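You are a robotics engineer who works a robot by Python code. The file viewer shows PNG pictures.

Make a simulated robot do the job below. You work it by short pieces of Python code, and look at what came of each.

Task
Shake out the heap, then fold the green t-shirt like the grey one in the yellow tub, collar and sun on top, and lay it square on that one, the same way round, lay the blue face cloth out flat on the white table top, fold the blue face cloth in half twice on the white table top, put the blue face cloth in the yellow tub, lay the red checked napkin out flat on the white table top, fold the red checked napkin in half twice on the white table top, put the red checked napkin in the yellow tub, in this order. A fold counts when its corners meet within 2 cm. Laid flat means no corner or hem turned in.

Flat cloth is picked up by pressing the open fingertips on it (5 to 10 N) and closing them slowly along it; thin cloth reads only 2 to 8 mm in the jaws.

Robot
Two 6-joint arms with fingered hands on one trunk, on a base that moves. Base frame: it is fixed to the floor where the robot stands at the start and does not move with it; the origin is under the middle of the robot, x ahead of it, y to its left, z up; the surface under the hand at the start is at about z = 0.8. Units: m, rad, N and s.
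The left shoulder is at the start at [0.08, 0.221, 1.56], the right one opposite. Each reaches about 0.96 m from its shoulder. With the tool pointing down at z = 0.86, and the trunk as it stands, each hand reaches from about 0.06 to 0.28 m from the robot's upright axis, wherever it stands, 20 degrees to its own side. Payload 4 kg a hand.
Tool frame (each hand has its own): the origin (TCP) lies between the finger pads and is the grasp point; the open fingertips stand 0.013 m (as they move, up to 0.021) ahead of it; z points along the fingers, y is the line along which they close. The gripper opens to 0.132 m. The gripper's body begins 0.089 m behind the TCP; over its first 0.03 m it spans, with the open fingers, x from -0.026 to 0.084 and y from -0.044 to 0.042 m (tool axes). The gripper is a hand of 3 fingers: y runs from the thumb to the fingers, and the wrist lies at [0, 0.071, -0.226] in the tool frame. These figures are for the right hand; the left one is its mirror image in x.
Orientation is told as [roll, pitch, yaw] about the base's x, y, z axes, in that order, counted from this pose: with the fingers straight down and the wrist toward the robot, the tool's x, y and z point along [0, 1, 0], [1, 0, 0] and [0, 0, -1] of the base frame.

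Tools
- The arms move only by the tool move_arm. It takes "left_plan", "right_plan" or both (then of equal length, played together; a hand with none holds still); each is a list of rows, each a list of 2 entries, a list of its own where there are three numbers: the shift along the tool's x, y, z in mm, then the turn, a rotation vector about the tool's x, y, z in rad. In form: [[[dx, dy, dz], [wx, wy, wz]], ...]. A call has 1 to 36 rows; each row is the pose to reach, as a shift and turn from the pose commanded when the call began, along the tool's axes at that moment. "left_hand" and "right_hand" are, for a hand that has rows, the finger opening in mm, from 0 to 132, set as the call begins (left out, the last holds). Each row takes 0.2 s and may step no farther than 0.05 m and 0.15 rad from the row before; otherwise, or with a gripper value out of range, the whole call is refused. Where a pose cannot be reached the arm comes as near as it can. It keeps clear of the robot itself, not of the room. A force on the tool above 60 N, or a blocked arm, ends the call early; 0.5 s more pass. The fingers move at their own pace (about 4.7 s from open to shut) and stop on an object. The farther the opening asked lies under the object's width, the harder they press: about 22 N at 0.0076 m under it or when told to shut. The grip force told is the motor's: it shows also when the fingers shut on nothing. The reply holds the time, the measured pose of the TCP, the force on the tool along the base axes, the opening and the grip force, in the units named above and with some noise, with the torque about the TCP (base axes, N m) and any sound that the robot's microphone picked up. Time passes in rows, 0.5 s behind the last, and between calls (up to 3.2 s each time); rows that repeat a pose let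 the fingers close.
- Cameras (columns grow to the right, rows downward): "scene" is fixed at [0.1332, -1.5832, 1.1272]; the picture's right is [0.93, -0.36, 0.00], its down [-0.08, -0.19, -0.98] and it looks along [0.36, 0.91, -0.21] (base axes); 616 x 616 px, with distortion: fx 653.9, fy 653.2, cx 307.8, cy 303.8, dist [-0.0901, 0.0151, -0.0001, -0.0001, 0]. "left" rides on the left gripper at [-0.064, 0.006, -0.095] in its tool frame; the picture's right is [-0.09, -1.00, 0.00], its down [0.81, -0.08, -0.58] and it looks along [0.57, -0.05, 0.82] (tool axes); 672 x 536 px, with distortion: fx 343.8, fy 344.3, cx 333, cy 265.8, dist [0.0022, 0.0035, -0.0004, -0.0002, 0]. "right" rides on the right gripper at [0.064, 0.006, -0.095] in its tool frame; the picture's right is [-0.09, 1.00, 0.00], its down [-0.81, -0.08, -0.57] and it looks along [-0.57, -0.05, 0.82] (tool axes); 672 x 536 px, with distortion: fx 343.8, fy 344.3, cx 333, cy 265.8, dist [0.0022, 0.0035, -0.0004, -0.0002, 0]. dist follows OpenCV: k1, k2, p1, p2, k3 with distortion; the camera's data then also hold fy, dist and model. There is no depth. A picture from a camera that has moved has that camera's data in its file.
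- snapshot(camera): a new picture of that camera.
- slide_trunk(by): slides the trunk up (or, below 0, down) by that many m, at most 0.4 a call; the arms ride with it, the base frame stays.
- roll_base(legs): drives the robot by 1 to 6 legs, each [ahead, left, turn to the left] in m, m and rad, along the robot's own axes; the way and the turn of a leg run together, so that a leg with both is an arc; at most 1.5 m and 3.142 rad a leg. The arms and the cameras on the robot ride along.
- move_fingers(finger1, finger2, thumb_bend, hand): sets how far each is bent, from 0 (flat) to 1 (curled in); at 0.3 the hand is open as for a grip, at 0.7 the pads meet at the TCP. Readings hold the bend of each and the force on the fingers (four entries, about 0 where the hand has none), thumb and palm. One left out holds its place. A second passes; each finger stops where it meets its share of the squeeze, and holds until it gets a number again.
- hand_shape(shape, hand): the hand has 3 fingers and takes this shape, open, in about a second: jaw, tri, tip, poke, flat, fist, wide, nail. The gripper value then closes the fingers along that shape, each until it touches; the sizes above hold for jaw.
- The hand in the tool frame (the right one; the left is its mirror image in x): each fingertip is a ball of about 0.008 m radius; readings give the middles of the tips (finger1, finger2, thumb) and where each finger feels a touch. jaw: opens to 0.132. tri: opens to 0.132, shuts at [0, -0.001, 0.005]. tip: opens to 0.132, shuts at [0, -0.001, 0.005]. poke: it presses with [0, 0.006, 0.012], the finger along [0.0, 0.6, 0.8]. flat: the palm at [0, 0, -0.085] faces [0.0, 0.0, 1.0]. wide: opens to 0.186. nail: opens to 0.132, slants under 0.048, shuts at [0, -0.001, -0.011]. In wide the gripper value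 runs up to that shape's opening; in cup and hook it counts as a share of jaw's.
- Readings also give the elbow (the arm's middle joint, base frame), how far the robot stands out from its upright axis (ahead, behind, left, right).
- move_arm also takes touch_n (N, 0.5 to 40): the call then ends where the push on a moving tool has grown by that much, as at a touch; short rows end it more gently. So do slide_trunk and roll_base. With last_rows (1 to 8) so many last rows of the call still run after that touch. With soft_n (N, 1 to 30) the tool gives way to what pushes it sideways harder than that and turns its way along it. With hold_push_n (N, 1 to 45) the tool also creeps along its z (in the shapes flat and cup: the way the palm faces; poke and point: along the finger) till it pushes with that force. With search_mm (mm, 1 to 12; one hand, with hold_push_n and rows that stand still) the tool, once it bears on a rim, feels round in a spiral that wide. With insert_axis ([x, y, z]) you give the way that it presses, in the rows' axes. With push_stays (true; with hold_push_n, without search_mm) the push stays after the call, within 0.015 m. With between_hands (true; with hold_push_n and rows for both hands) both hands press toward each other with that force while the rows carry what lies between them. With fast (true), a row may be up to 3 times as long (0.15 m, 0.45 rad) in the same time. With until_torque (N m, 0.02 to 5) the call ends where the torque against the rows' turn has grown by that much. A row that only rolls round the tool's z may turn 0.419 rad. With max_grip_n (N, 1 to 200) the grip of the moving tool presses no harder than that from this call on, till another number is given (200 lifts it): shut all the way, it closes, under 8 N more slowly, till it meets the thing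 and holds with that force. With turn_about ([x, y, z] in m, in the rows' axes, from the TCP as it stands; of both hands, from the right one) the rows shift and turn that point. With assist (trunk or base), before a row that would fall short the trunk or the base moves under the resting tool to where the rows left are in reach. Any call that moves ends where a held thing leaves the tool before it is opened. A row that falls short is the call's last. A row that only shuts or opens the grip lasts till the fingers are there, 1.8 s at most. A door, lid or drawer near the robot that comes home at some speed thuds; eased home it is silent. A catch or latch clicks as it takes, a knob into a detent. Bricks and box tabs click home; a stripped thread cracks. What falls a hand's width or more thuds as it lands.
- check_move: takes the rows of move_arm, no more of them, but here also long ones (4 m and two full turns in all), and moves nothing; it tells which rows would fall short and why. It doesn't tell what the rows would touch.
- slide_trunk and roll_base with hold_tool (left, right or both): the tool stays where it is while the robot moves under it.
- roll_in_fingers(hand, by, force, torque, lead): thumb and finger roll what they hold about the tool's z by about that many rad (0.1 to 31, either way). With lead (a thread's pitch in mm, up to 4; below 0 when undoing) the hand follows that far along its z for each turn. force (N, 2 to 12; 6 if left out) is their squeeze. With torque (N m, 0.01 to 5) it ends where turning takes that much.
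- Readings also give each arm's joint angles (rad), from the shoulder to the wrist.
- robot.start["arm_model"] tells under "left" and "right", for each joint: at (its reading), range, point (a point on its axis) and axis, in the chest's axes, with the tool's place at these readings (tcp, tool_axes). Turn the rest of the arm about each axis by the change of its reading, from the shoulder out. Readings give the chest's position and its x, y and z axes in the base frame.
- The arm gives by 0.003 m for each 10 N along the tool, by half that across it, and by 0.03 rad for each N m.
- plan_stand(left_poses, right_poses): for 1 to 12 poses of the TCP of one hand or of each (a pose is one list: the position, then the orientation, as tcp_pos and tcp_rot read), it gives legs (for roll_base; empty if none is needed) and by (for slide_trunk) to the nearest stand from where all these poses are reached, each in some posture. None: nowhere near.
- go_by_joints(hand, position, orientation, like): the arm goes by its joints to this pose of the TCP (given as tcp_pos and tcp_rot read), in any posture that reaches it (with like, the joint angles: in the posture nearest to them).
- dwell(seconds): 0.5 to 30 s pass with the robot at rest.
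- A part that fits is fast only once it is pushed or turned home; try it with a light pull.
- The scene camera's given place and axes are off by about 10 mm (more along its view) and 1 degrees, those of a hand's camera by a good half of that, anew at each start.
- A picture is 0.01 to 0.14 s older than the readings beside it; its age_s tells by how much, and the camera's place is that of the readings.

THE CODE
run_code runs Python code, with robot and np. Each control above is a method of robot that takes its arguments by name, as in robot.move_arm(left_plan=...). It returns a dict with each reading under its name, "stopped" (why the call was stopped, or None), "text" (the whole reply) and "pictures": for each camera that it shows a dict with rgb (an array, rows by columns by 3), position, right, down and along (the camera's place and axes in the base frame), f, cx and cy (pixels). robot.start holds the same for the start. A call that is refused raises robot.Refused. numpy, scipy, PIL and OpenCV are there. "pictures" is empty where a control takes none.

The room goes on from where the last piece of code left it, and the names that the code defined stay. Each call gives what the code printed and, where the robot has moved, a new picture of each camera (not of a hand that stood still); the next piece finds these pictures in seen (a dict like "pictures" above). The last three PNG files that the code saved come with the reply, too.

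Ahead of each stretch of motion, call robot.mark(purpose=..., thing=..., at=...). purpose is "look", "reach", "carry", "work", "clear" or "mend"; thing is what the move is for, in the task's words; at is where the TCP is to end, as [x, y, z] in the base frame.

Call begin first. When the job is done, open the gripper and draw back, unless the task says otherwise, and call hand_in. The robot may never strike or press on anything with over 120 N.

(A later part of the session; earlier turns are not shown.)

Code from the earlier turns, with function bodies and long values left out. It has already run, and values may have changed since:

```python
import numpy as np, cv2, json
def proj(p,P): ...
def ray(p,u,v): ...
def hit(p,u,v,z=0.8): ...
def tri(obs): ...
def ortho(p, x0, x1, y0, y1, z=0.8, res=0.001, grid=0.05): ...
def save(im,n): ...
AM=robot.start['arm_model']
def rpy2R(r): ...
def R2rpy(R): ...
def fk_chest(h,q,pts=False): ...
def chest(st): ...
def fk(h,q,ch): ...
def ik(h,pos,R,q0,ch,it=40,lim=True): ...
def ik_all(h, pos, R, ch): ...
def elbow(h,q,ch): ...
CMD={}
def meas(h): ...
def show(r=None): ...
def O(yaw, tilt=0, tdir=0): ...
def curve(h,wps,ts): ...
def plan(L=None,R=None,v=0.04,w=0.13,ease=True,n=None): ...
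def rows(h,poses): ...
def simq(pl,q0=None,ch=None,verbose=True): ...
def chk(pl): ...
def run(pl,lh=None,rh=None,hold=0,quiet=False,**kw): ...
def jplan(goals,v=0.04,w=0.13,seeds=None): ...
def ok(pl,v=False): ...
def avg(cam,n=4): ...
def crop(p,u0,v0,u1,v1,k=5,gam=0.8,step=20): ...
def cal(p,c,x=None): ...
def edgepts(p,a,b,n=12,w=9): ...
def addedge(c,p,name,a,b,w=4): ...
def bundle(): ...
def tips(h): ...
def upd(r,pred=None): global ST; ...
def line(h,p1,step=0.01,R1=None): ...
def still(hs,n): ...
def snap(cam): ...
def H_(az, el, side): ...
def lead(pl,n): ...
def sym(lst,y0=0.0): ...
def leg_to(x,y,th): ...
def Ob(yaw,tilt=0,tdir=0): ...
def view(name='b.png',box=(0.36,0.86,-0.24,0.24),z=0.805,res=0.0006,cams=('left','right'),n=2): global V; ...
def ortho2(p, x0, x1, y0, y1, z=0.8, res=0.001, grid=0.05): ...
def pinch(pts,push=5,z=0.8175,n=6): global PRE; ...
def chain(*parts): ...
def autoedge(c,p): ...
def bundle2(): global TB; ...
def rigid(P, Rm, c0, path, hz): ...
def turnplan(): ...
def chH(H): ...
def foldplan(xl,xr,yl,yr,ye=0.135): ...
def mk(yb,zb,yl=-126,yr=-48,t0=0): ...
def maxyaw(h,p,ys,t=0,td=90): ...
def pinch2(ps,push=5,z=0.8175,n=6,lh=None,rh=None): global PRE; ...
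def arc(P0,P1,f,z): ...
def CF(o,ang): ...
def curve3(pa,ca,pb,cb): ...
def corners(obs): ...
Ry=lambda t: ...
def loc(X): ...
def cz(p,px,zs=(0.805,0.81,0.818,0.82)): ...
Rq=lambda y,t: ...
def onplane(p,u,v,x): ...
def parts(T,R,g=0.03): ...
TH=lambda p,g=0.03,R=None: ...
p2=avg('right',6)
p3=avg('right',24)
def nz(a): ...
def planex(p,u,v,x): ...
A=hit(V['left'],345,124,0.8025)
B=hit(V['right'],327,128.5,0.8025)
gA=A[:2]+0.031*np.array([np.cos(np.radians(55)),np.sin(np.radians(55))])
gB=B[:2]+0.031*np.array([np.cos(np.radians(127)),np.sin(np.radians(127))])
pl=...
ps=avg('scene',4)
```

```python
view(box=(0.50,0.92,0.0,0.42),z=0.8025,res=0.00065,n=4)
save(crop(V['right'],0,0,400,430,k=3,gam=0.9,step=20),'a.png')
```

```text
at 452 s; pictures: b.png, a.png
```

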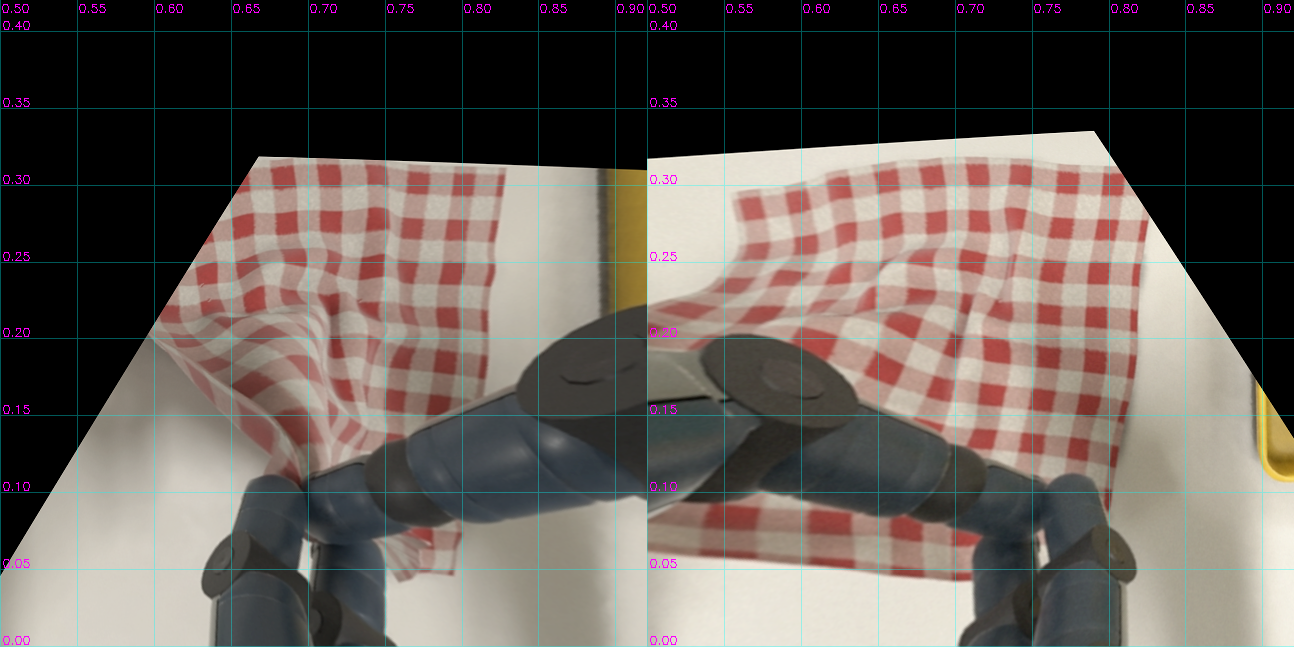

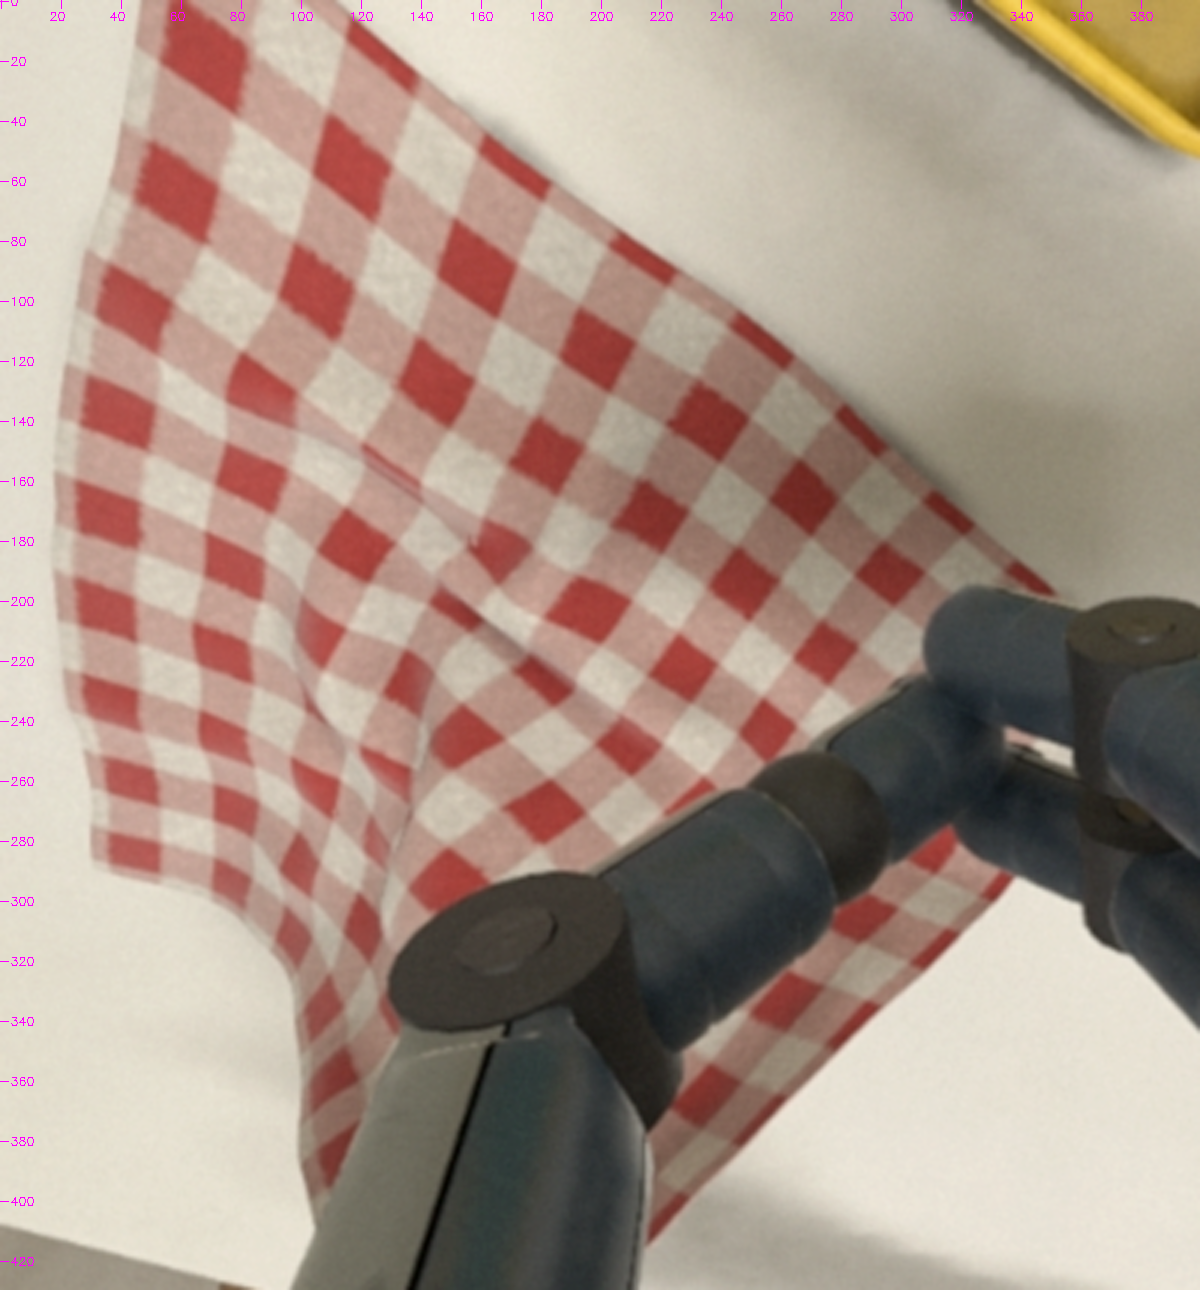

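```python
robot.mark(purpose='work',thing='red checked napkin',at=[0.562,0.062,0.836])
pl=plan(L=[([0.585,0.087,0.905],O(-131)),([0.562,0.062,0.836],O(-134))],R=[([0.815,0.10,0.957],O(-50)),([0.80,0.075,0.955],O(-50))],v=0.022)
assert ok(pl,True)
run(pl,rh=33)
view(box=(0.48,0.90,-0.02,0.40),z=0.8025,res=0.00065,n=4)
ps=avg('scene',4)
save(crop(ps,190,230,350,310,k=7,gam=0.9,step=10),'a.png')
```

```text
left 9 rows err 0.0001 0.000 elbow z 1.03 jump 0.05 qmin [-0.09  0.22  0.    1.54  0.37 -1.41  2.29] qmax [ 0.05  0.45  0.    1.62  0.51 -1.29  2.61]
right 9 rows err 0.0001 0.000 elbow z 1.05 jump 0.03 qmin [-0.28  0.37  0.    1.52  0.27 -1.41  2.71] qmax [-0.2   0.48  0.    1.69  0.3  -1.37  2.77]
t 455.1 stopped: None base [0.7601, -0.5263, 1.575] H 1.3902
  left [0.5613, 0.0619, 0.8357] [  -0.3   -0.4 -134. ] F [0.0, -0.1, 0.7] gap 0.0 gf 21.8 [0.0, 0.0, 0.0, 0.1, 0.0, 0.0] q [ 0.05  0.22  0.    1.56  0.5  -1.29  2.3 ]
  right [0.8003, 0.0747, 0.9546] [  0.   -0.1 -50.2] F [-0.7, -0.7, 0.8] gap 0.0335 gf 0.1 [0.0, 0.0, 0.0, 0.1, 0.1, 0.0] q [-0.28  0.36  0.    1.71  0.26 -1.42  2.78]
at 455 s; pictures: scene, right, left, b.png, a.png
```

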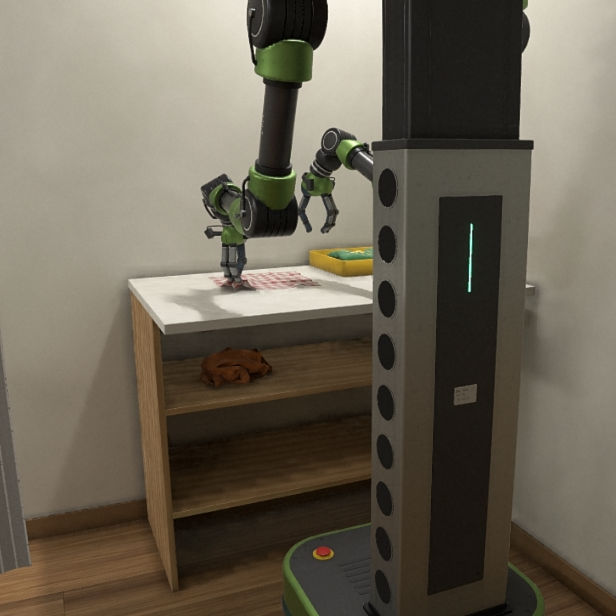

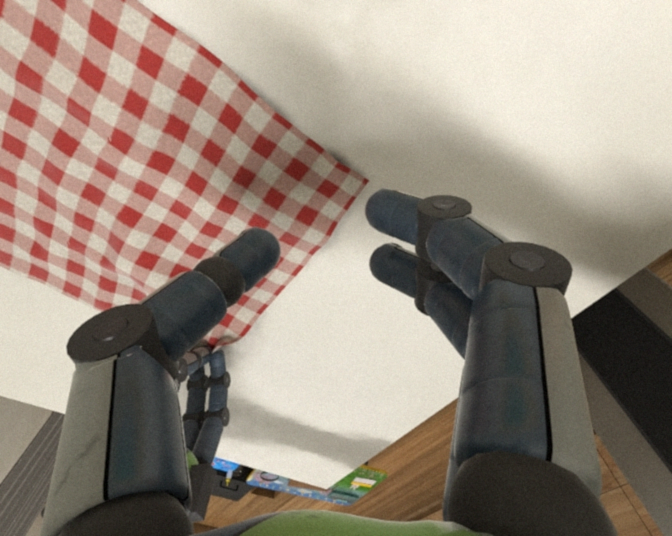

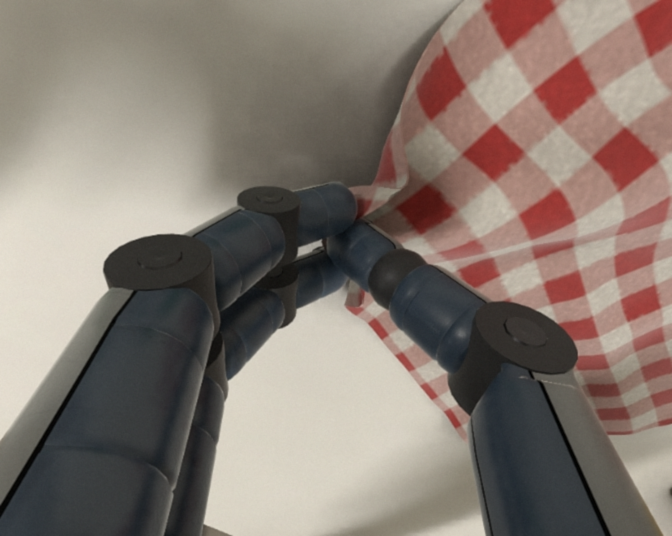

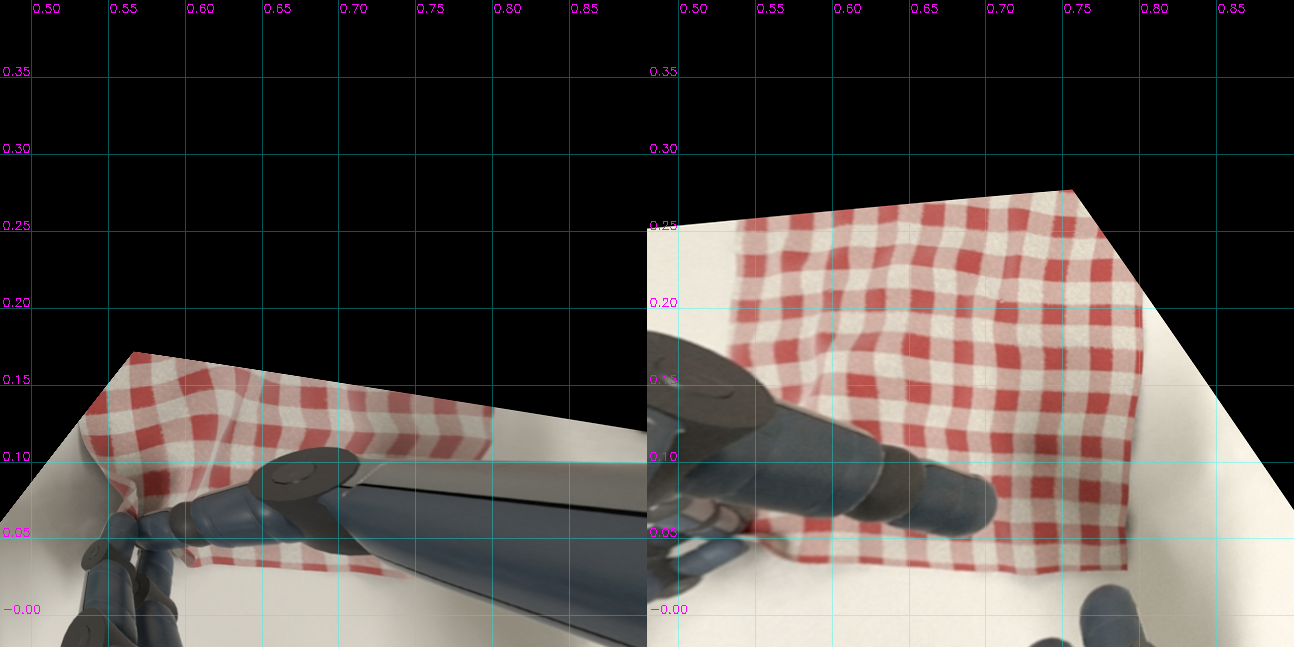

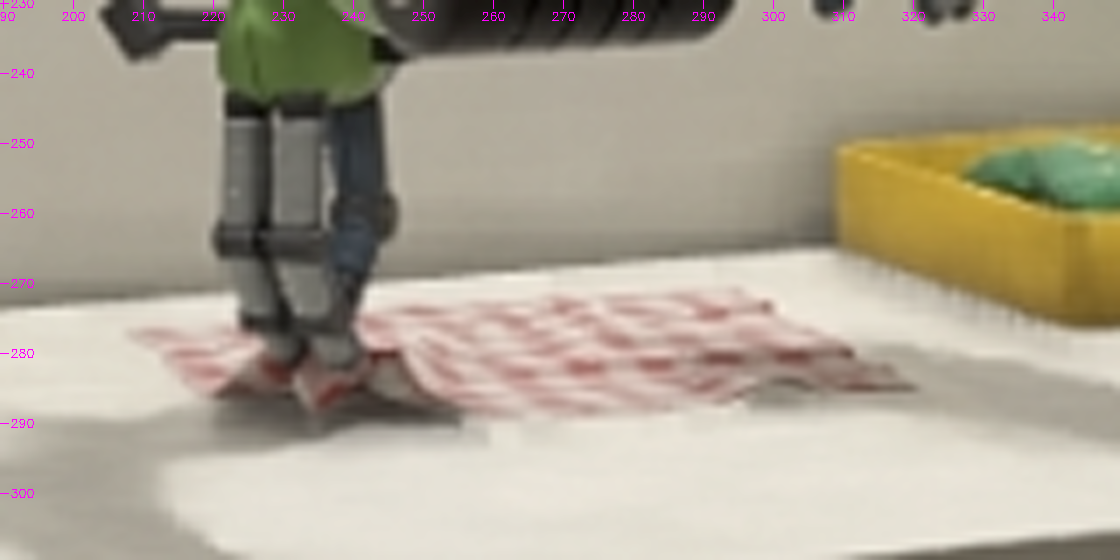

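```python
robot.mark(purpose='clear',thing='red checked napkin',at=[0.60,0.03,0.95])
pl=chain(lambda:plan(L=[([0.561,0.061,0.833],None)],n=3),lambda:plan(L=[([0.561,0.058,0.87],None),([0.60,0.03,0.95],O(-128))],v=0.025))
assert ok(pl,True)
run(pl,lh=33)
view(box=(0.48,0.90,-0.02,0.40),z=0.8025,res=0.00065,n=4)
ps=avg('scene',4)
save(crop(ps,190,230,350,310,k=7,gam=0.9,step=10),'a.png')
```

```text
left 10 rows err 0.0001 0.000 elbow z 1.03 jump 0.07 qmin [-0.05  0.21  0.    1.53  0.38 -1.52  2.29] qmax [ 0.05  0.23  0.    1.91  0.51 -1.28  2.62]
t 458.3 stopped: None base [0.7601, -0.5263, 1.575] H 1.3902
  left [0.5995, 0.0298, 0.9501] [   0.3    0.3 -128. ] F [-0.1, 0.5, -0.7] gap 0.0331 gf 0.0 [0.0, 0.0, 0.0, 0.1, 0.1, 0.0] q [-0.04  0.2   0.    1.93  0.39 -1.52  2.62]
  right [0.8004, 0.0748, 0.9546] [ -0.1  -0.1 -50.2] F [-0.6, -0.4, 0.4] gap 0.0335 gf 0.1 [0.0, 0.1, 0.0, 0.1, 0.0, 0.1] q [-0.28  0.36  0.    1.71  0.26 -1.42  2.78]
at 458 s; pictures: scene, left, b.png, a.png
```

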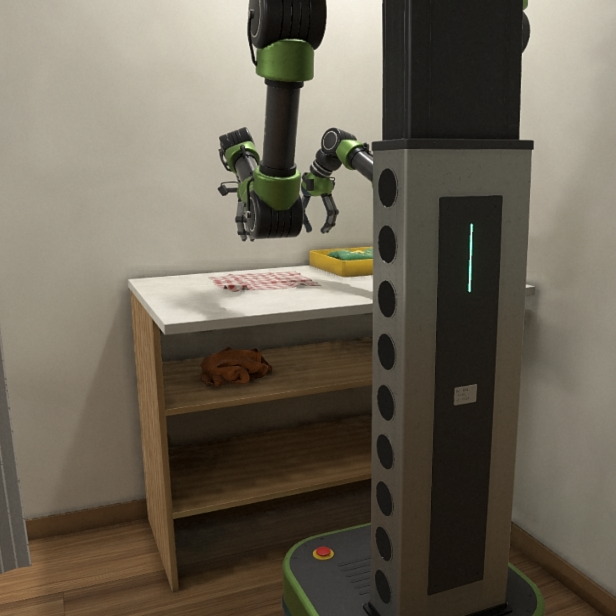

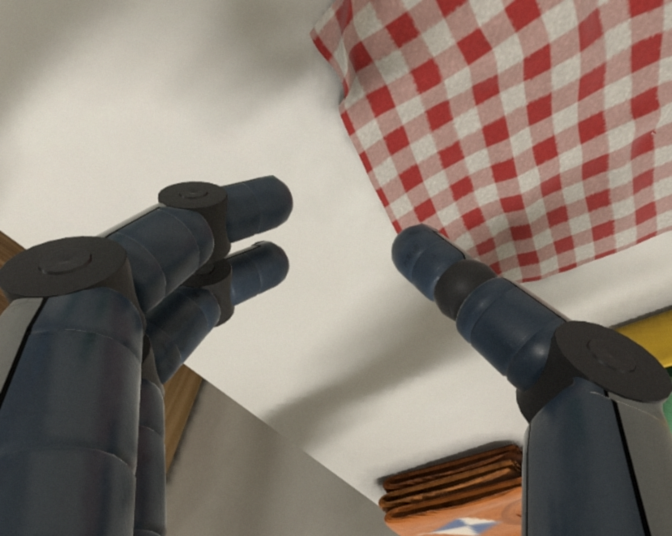

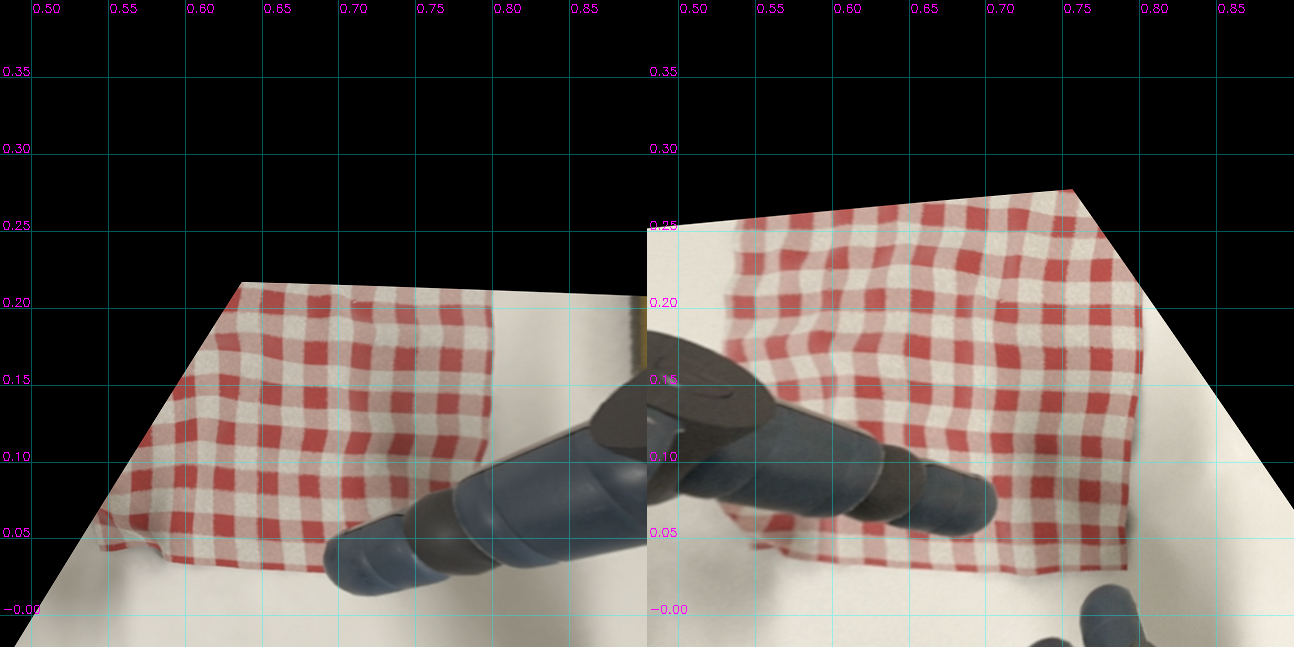

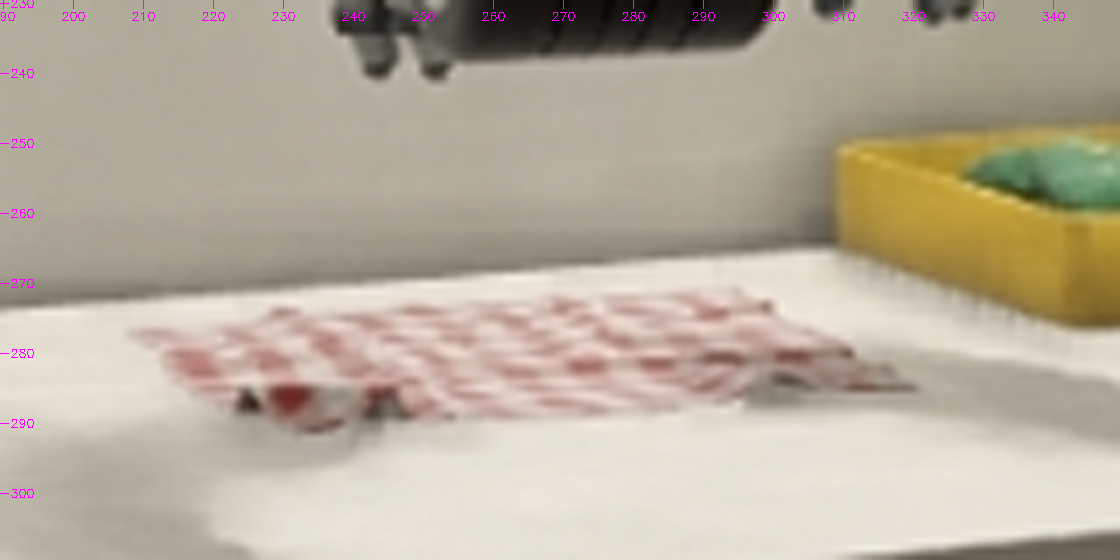

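```python
pL=avg('left',8);pR=avg('right',8)
a=crop(pL,295,0,395,130,k=7,gam=0.8,step=10)
u,v=proj(pR,np.array([0.555,0.055,0.805]));print(u,v)
b=crop(pR,int(u)-40,int(v)-50,int(u)+40,int(v)+40,k=8,gam=1.2,step=10)
save(a,'a.png');save(b,'b.png')
print(hit(pL,312,35,0.802),pL['position'])
```

```text
215.36372331879005 348.7786486329444
[0.54457883 0.05105878 0.802     ] [0.5448 0.0644 1.0447]
at 458 s; pictures: a.png, b.png
```

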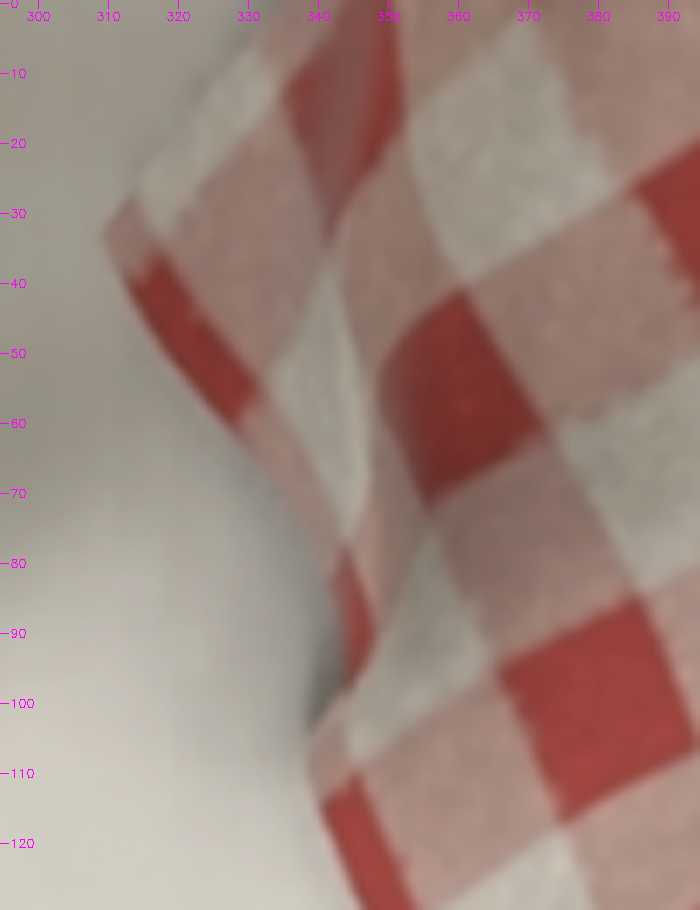

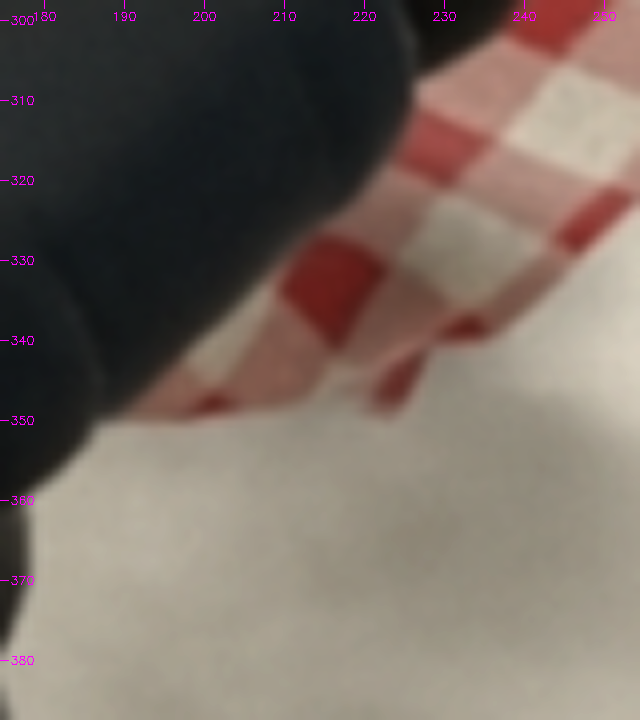

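```python
q2,q3=cal(p2,'right'),cal(p3,'right')
c3=tri([(q2,286,137),(q3,288,229.5)]);print('c3',c3)
print('spine',tri([(q2,275,420),(q3,277,465)]))
print('c1',hit(q2,264,169,0.8095),'c4',hit(q2,268,171,0.82),'c3',hit(q2,286,137,0.818))
qL=cal(pL,'left');qR=cal(pR,'right')
print('A tip',hit(qL,309.6,34,0.802),hit(qR,222,349.5,0.802))
print('crest',tri([(qL,346,95),(qR,236,339)]), [hit(qL,*px,0.815).round(4) for px in ((348,90),(348,60),(345,30),(345,5))])
```

```text
c3 (array([1.24192188, 0.29631577, 0.81871071]), [array([ 0.1, -0. ]), array([-0.1,  0. ])])
spine (array([1.10456192, 0.30378242, 0.82147348]), [array([-0.4,  0.1]), array([ 0.4, -0.1])])
c1 [1.22852293 0.30360935 0.8095    ] c4 [1.22773267 0.30481078 0.82      ] c3 [1.24198637 0.29612216 0.818     ]
A tip [0.54564721 0.04222131 0.802     ] [0.5463011  0.04444541 0.802     ]
crest (array([0.58240544, 0.04323505, 0.81309149]), [array([-1.7,  1.7]), array([-1.3, -0.5])]) [array([0.5802, 0.047 , 0.815 ]), array([0.5671, 0.0547, 0.815 ]), array([0.5543, 0.0603, 0.815 ]), array([0.5451, 0.0657, 0.815 ])]
at 458 s; pictures: none, as the robot has not moved
```

```python
robot.mark(purpose='reach',thing='red checked napkin',at=[0.55,0.05,0.82])
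r=robot.roll_base(legs=[leg_to(0.665,-0.41,90)]);upd(r);show()
view(box=(0.48,0.88,-0.02,0.38),z=0.8025,res=0.0006,n=4)
```

```text
t 460.6 stopped: None base [0.6646, -0.412, 1.569] H 1.3902
  left [0.5103, 0.1483, 0.95] [   0.3    0.3 -128.4] F [0.5, 0.0, 0.3] gap 0.0331 gf 0.0 [0.0, 0.0, 0.1, 0.1, 0.1, 0.0] q [-0.04  0.2   0.    1.93  0.39 -1.52  2.62]
  right [0.712, 0.1919, 0.9544] [ -0.1  -0.1 -50.6] F [-1.1, -1.1, 0.9] gap 0.0335 gf 0.1 [0.1, 0.1, 0.0, 0.1, 0.0, 0.0] q [-0.28  0.36  0.    1.71  0.26 -1.42  2.78]
at 461 s; pictures: scene, right, left, b.png
```

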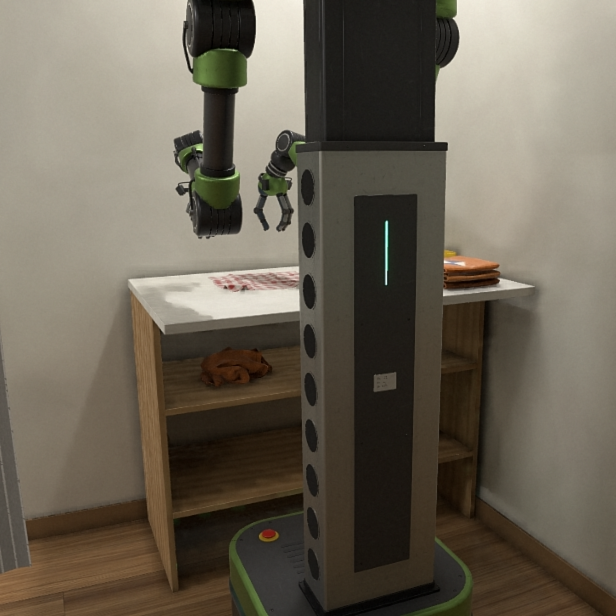

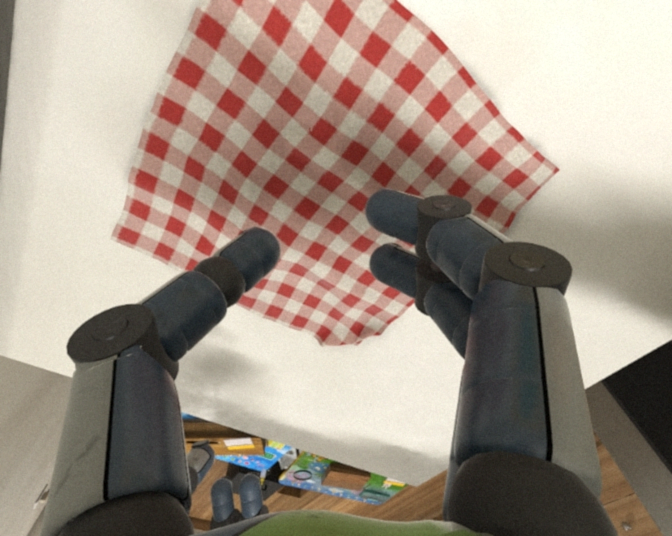

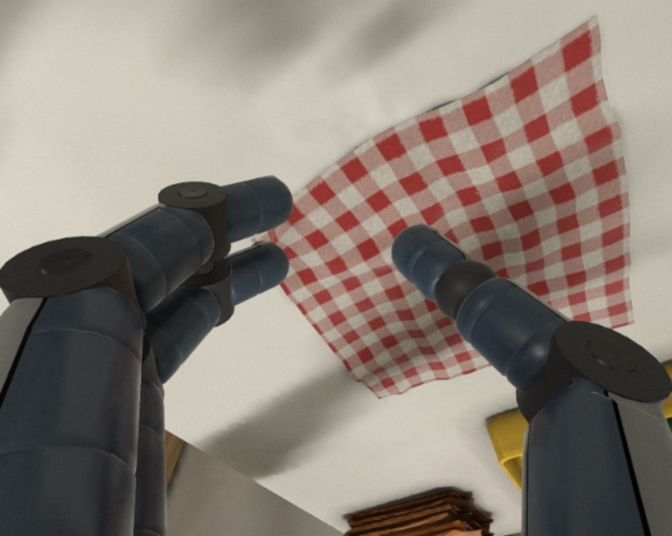

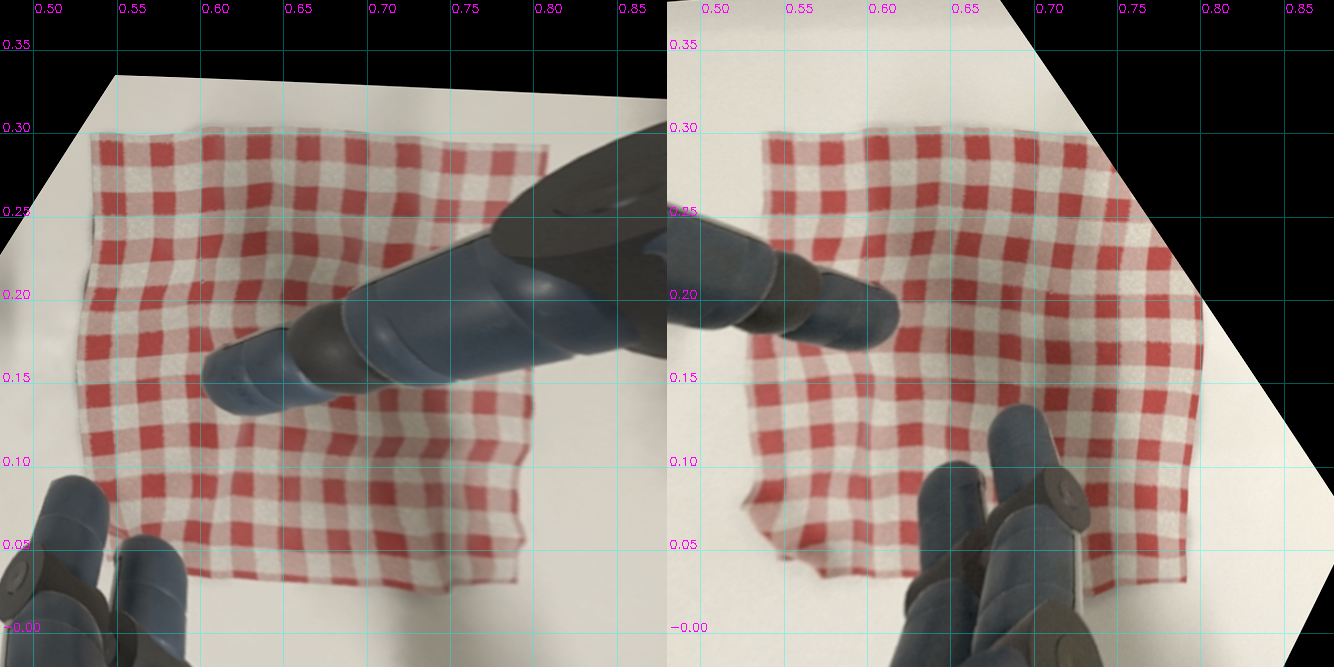

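```python
RLs=O(-130,10,-130);RRs=O(-54,10,-54)
def THs(p,R,g=0.033): return np.array(p)-R@np.array([0,-(g/2+0.009),0.004])
sL=THs([0.5528,0.0495,0.8105],RLs);sR=THs([0.783,0.039,0.8105],RRs)
up=np.array([0,0,0.022])
robot.mark(purpose='reach',thing='red checked napkin',at=sL.tolist())
pl=chain(lambda:plan(L=[(sL+up+[-0.004,-0.004,0],RLs)],R=[(sR+up,RRs)],v=0.03),lambda:plan(L=[(sL,None)],R=[(sR,None)],n=3))
assert ok(pl,True)
run(pl)
```

```text
left 13 rows err 0.0001 0.000 elbow z 1.01 jump 0.04 qmin [-0.2  -0.09  0.    1.88  0.25 -1.51  2.62] qmax [-0.05  0.19  0.    1.95  0.39 -1.33  2.66]
right 13 rows err 0.0001 0.000 elbow z 1.01 jump 0.06 qmin [-0.27 -0.11  0.    1.71  0.21 -1.43  2.73] qmax [-0.22  0.34  0.    1.97  0.27 -1.32  2.77]
t 463.8 stopped: None base [0.6646, -0.412, 1.569] H 1.3902
  left [0.5371, 0.0309, 0.8195] [ 1.000e-01 -9.900e+00 -1.299e+02] F [-0.4, 0.2, 1.4] gap 0.0331 gf 0.0 [0.1, 0.0, 0.1, 0.0, 0.1, 0.0] q [-0.2  -0.09  0.    1.89  0.25 -1.34  2.65]
  right [0.797, 0.0193, 0.8193] [  0.2  -9.8 -54. ] F [-0.9, -0.9, 2.0] gap 0.0331 gf 0.0 [0.1, 0.0, 0.0, 0.0, 0.0, 0.0] q [-0.22 -0.12  0.    1.92  0.2  -1.31  2.73]
at 464 s; pictures: scene, right, left
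```

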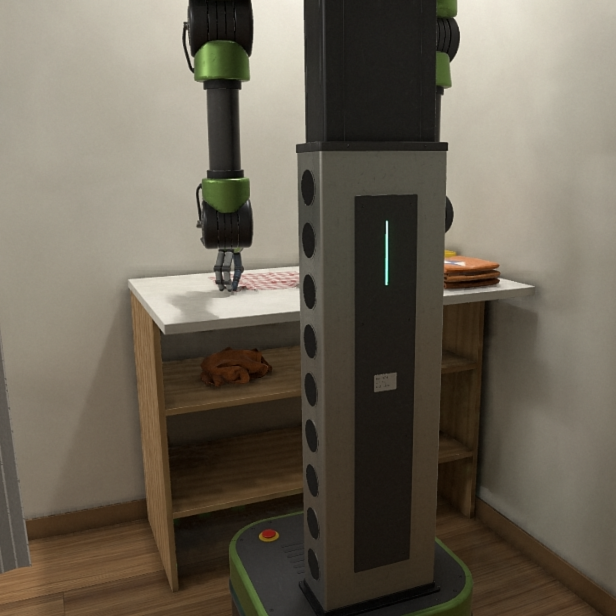

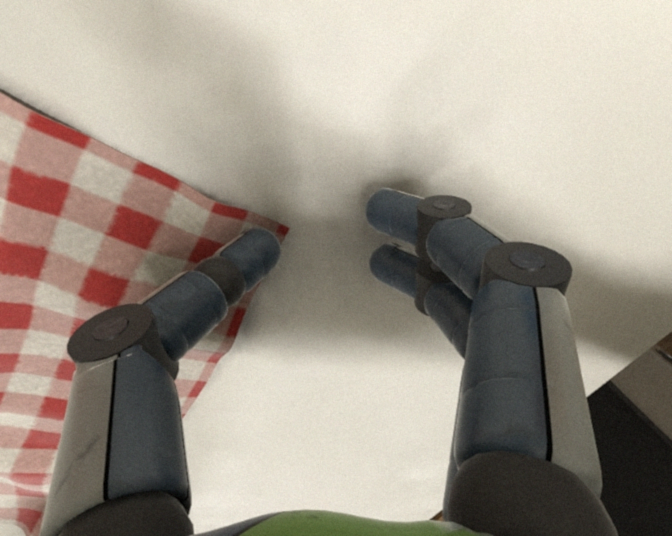

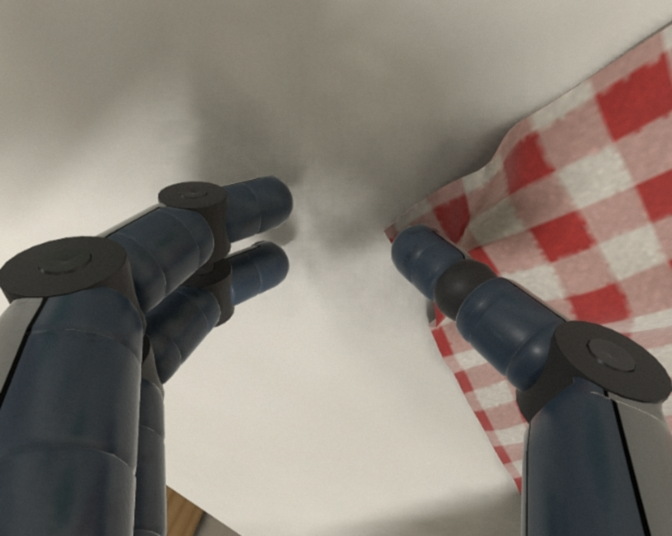

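```python
robot.mark(purpose='work',thing='red checked napkin',at=(sL+[-0.024,-0.024,0]).tolist())
pl=plan(L=[(sL+[-0.024,-0.024,0],None)],R=[(sR+[0.005,-0.020,0],None)],n=6)
assert ok(pl)
run(pl,hold_push_n=3.5)
robot.mark(purpose='clear',thing='red checked napkin',at=[0.55,0.04,0.93])
pl=plan(L=[(CMD['left'][0]+[0,0,0.03],None),([0.545,0.045,0.925],O(-125))],R=[(CMD['right'][0]+[0,0,0.03],None),([0.778,0.04,0.925],O(-55))],v=0.025)
assert ok(pl,True)
run(pl,lh=25,rh=25)
view(box=(0.48,0.88,-0.04,0.36),z=0.8025,res=0.0006,n=4)
ps=avg('scene',4)
save(crop(ps,190,240,310,305,k=10,gam=0.9,step=10),'a.png')
```

```text
t 465.6 stopped: None base [0.6646, -0.412, 1.569] H 1.3902
  left [0.5131, 0.0068, 0.8194] [   0.2   -9.9 -129.9] F [0.4, 0.7, 0.5] gap 0.034 gf 0.1 [0.0, 0.0, 0.1, 0.1, 0.1, 0.0] q [-0.14 -0.17  0.    1.96  0.27 -1.35  2.6 ]
  right [0.8026, -0.0004, 0.8196] [  0.2  -9.8 -54. ] F [-0.9, -0.1, 2.3] gap 0.0326 gf 0.1 [0.1, 0.0, 0.0, 0.0, 0.1, 0.1] q [-0.22 -0.18  0.    1.98  0.21 -1.31  2.73]
left 7 rows err 0.0001 0.000 elbow z 1.01 jump 0.07 qmin [-0.18 -0.15  0.    1.97  0.27 -1.45  2.6 ] qmax [-0.13 -0.07  0.    2.16  0.29 -1.37  2.77]
right 7 rows err 0.0001 0.000 elbow z 1.01 jump 0.06 qmin [-0.22 -0.16  0.    1.98  0.21 -1.44  2.73] qmax [-0.21 -0.07  0.    2.16  0.25 -1.34  2.8 ]
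t 467.6 stopped: None base [0.6646, -0.412, 1.569] H 1.3902
  left [0.5456, 0.0446, 0.9246] [  -0.2    0.  -125.2] F [0.2, -0.3, 0.2] gap 0.025 gf 0.0 [0.0, 0.0, 0.1, 0.1, 0.0, 0.0] q [-0.18 -0.09  0.    2.18  0.27 -1.44  2.77]
  right [0.778, 0.0395, 0.9248] [ -0.1  -0.4 -55.3] F [-0.2, -0.2, 0.7] gap 0.0238 gf 0.0 [0.1, 0.1, 0.0, 0.0, 0.0, 0.0] q [-0.22 -0.08  0.    2.18  0.24 -1.44  2.81]
at 468 s; pictures: scene, right, left, b.png, a.png
```

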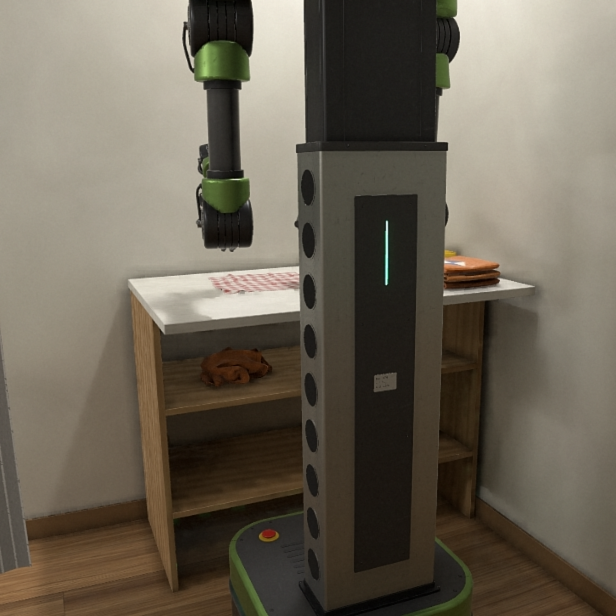

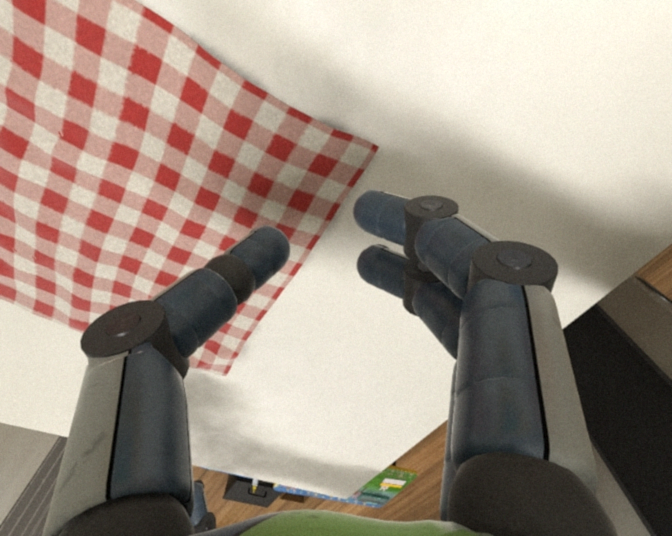

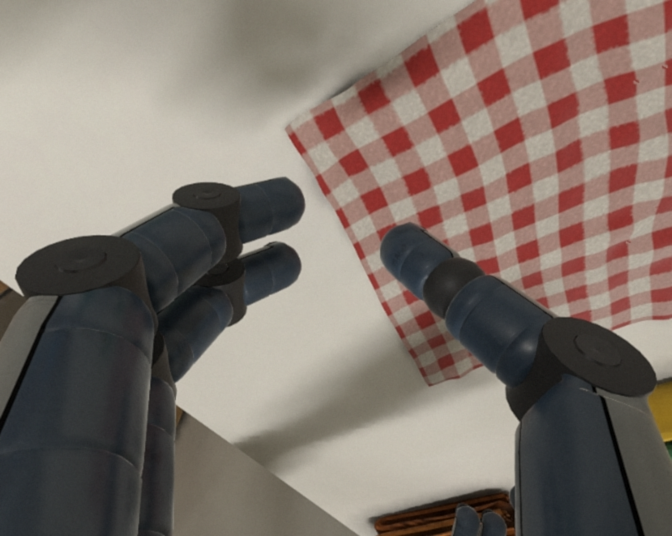

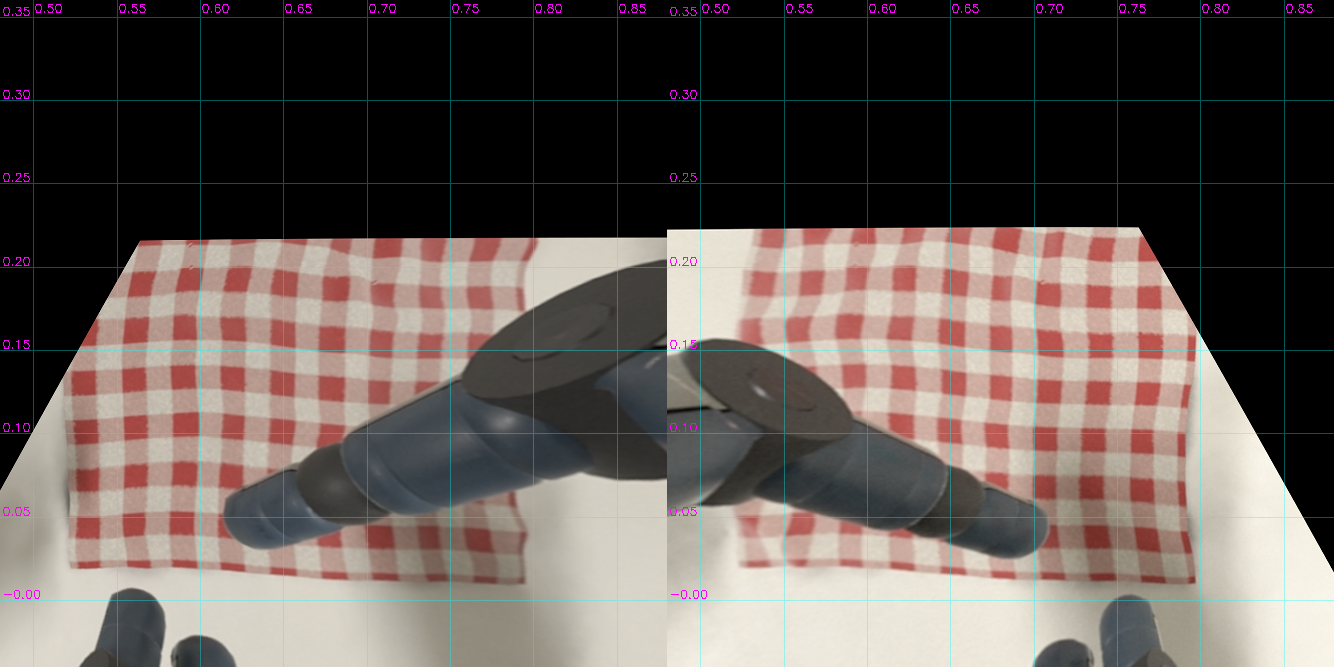

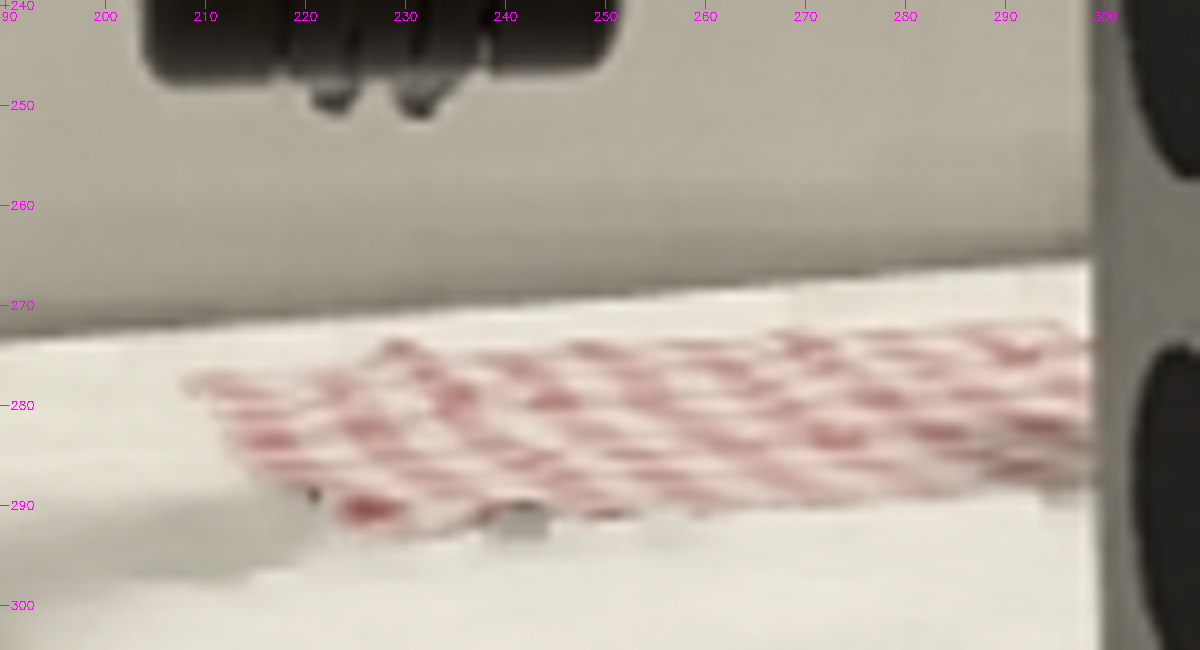

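```python
print(AM['left'][-1] if isinstance(AM['left'],list) else {k:v for k,v in AM['left'].items() if k!='tool_axes'})
for yl,yr in ((-122,-58),(-119,-60),(-116,-63),(-113,-66)):
    pl=plan(L=[([0.555,0.04,0.817],O(yl)),([0.555,0.12,0.92],None),([0.56,0.26,0.83],None)],R=[([0.765,0.032,0.817],O(yr)),([0.765,0.11,0.92],None),([0.77,0.25,0.83],None)])
    print(yl,yr,ok(pl,True))
```

```text
{'at': [-0.00017, 0.63914, 0.0, 0.99013, 0.00052, -1.82509, 0.00017], 'range': [[-1.8675, 1.8675], [-1.15192, 2.16421], [0.0, 0.0], [0.03491, 2.56563], [-2.86234, 2.86234], [-2.00713, 2.00713], [-3.00197, 3.00197]], 'point': [[0.0736, 0.2203, 0.1041], [0.074, 0.2204, 0.0005], [0.1415, 0.2204, -0.0895], [0.3292, 0.2204, -0.2768], [0.4408, 0.2204, -0.3079], [0.6729, 0.2203, -0.2934], [0.6596, 0.2203, -0.3621]], 'axis': [[-0.0038, -0.0003, 1.0], [-0.0002, -1.0, -0.0003], [0.0, 0.0, 0.0], [-0.0002, -1.0, -0.0003], [-0.9981, 0.0002, -0.0623], [-0.0002, -1.0, 0.0003], [0.1907, 0.0002, 0.9816]], 'slides': [False, False, False, False, False, False, False], 'tcp': [0.7205, 0.2203, -0.525]}
left 13 rows err 0.0000 0.000 elbow z 1.01 jump 0.16 qmin [-0.22 -0.15  0.    1.19  0.24 -1.4   2.64] qmax [-0.14  0.45  0.    2.13  0.31 -1.01  2.8 ]
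right 13 rows err 0.0000 0.000 elbow z 1.01 jump 0.16 qmin [-0.27 -0.15  0.    1.23  0.21 -1.4   2.66] qmax [-0.16  0.42  0.    2.14  0.3  -1.02  2.84]
-122 -58 True
left 13 rows err 0.0000 0.000 elbow z 1.01 jump 0.16 qmin [-0.23 -0.15  0.    1.2   0.2  -1.4   2.71] qmax [-0.14  0.44  0.    2.13  0.27 -1.    2.86]
right 13 rows err 0.0000 0.000 elbow z 1.01 jump 0.16 qmin [-0.28 -0.16  0.    1.24  0.18 -1.4   2.71] qmax [-0.16  0.42  0.    2.14  0.28 -1.01  2.88]
-119 -60 True
left 13 rows err 0.0000 0.000 elbow z 1.01 jump 0.16 qmin [-0.24 -0.16  0.    1.21  0.15 -1.39  2.77] qmax [-0.15  0.44  0.    2.13  0.26 -0.98  2.91]
right 13 rows err 0.0000 0.000 elbow z 1.01 jump 0.16 qmin [-0.29 -0.16  0.    1.24  0.13 -1.39  2.77] qmax [-0.17  0.41  0.    2.14  0.24 -1.    2.94]
-116 -63 True
left 13 rows err 0.0000 0.000 elbow z 1.01 jump 0.17 qmin [-0.25 -0.16  0.    1.21  0.11 -1.39  2.77] qmax [-0.16  0.43  0.    2.13  0.26 -0.97  2.98]
right 13 rows err 0.0007 0.008 elbow z 1.01 jump 0.16 qmin [-0.3  -0.17  0.    1.25  0.09 -1.39  2.81] qmax [-0.17  0.41  0.    2.14  0.24 -0.99  3.  ]
-113 -66 True
at 468 s; pictures: scene
```

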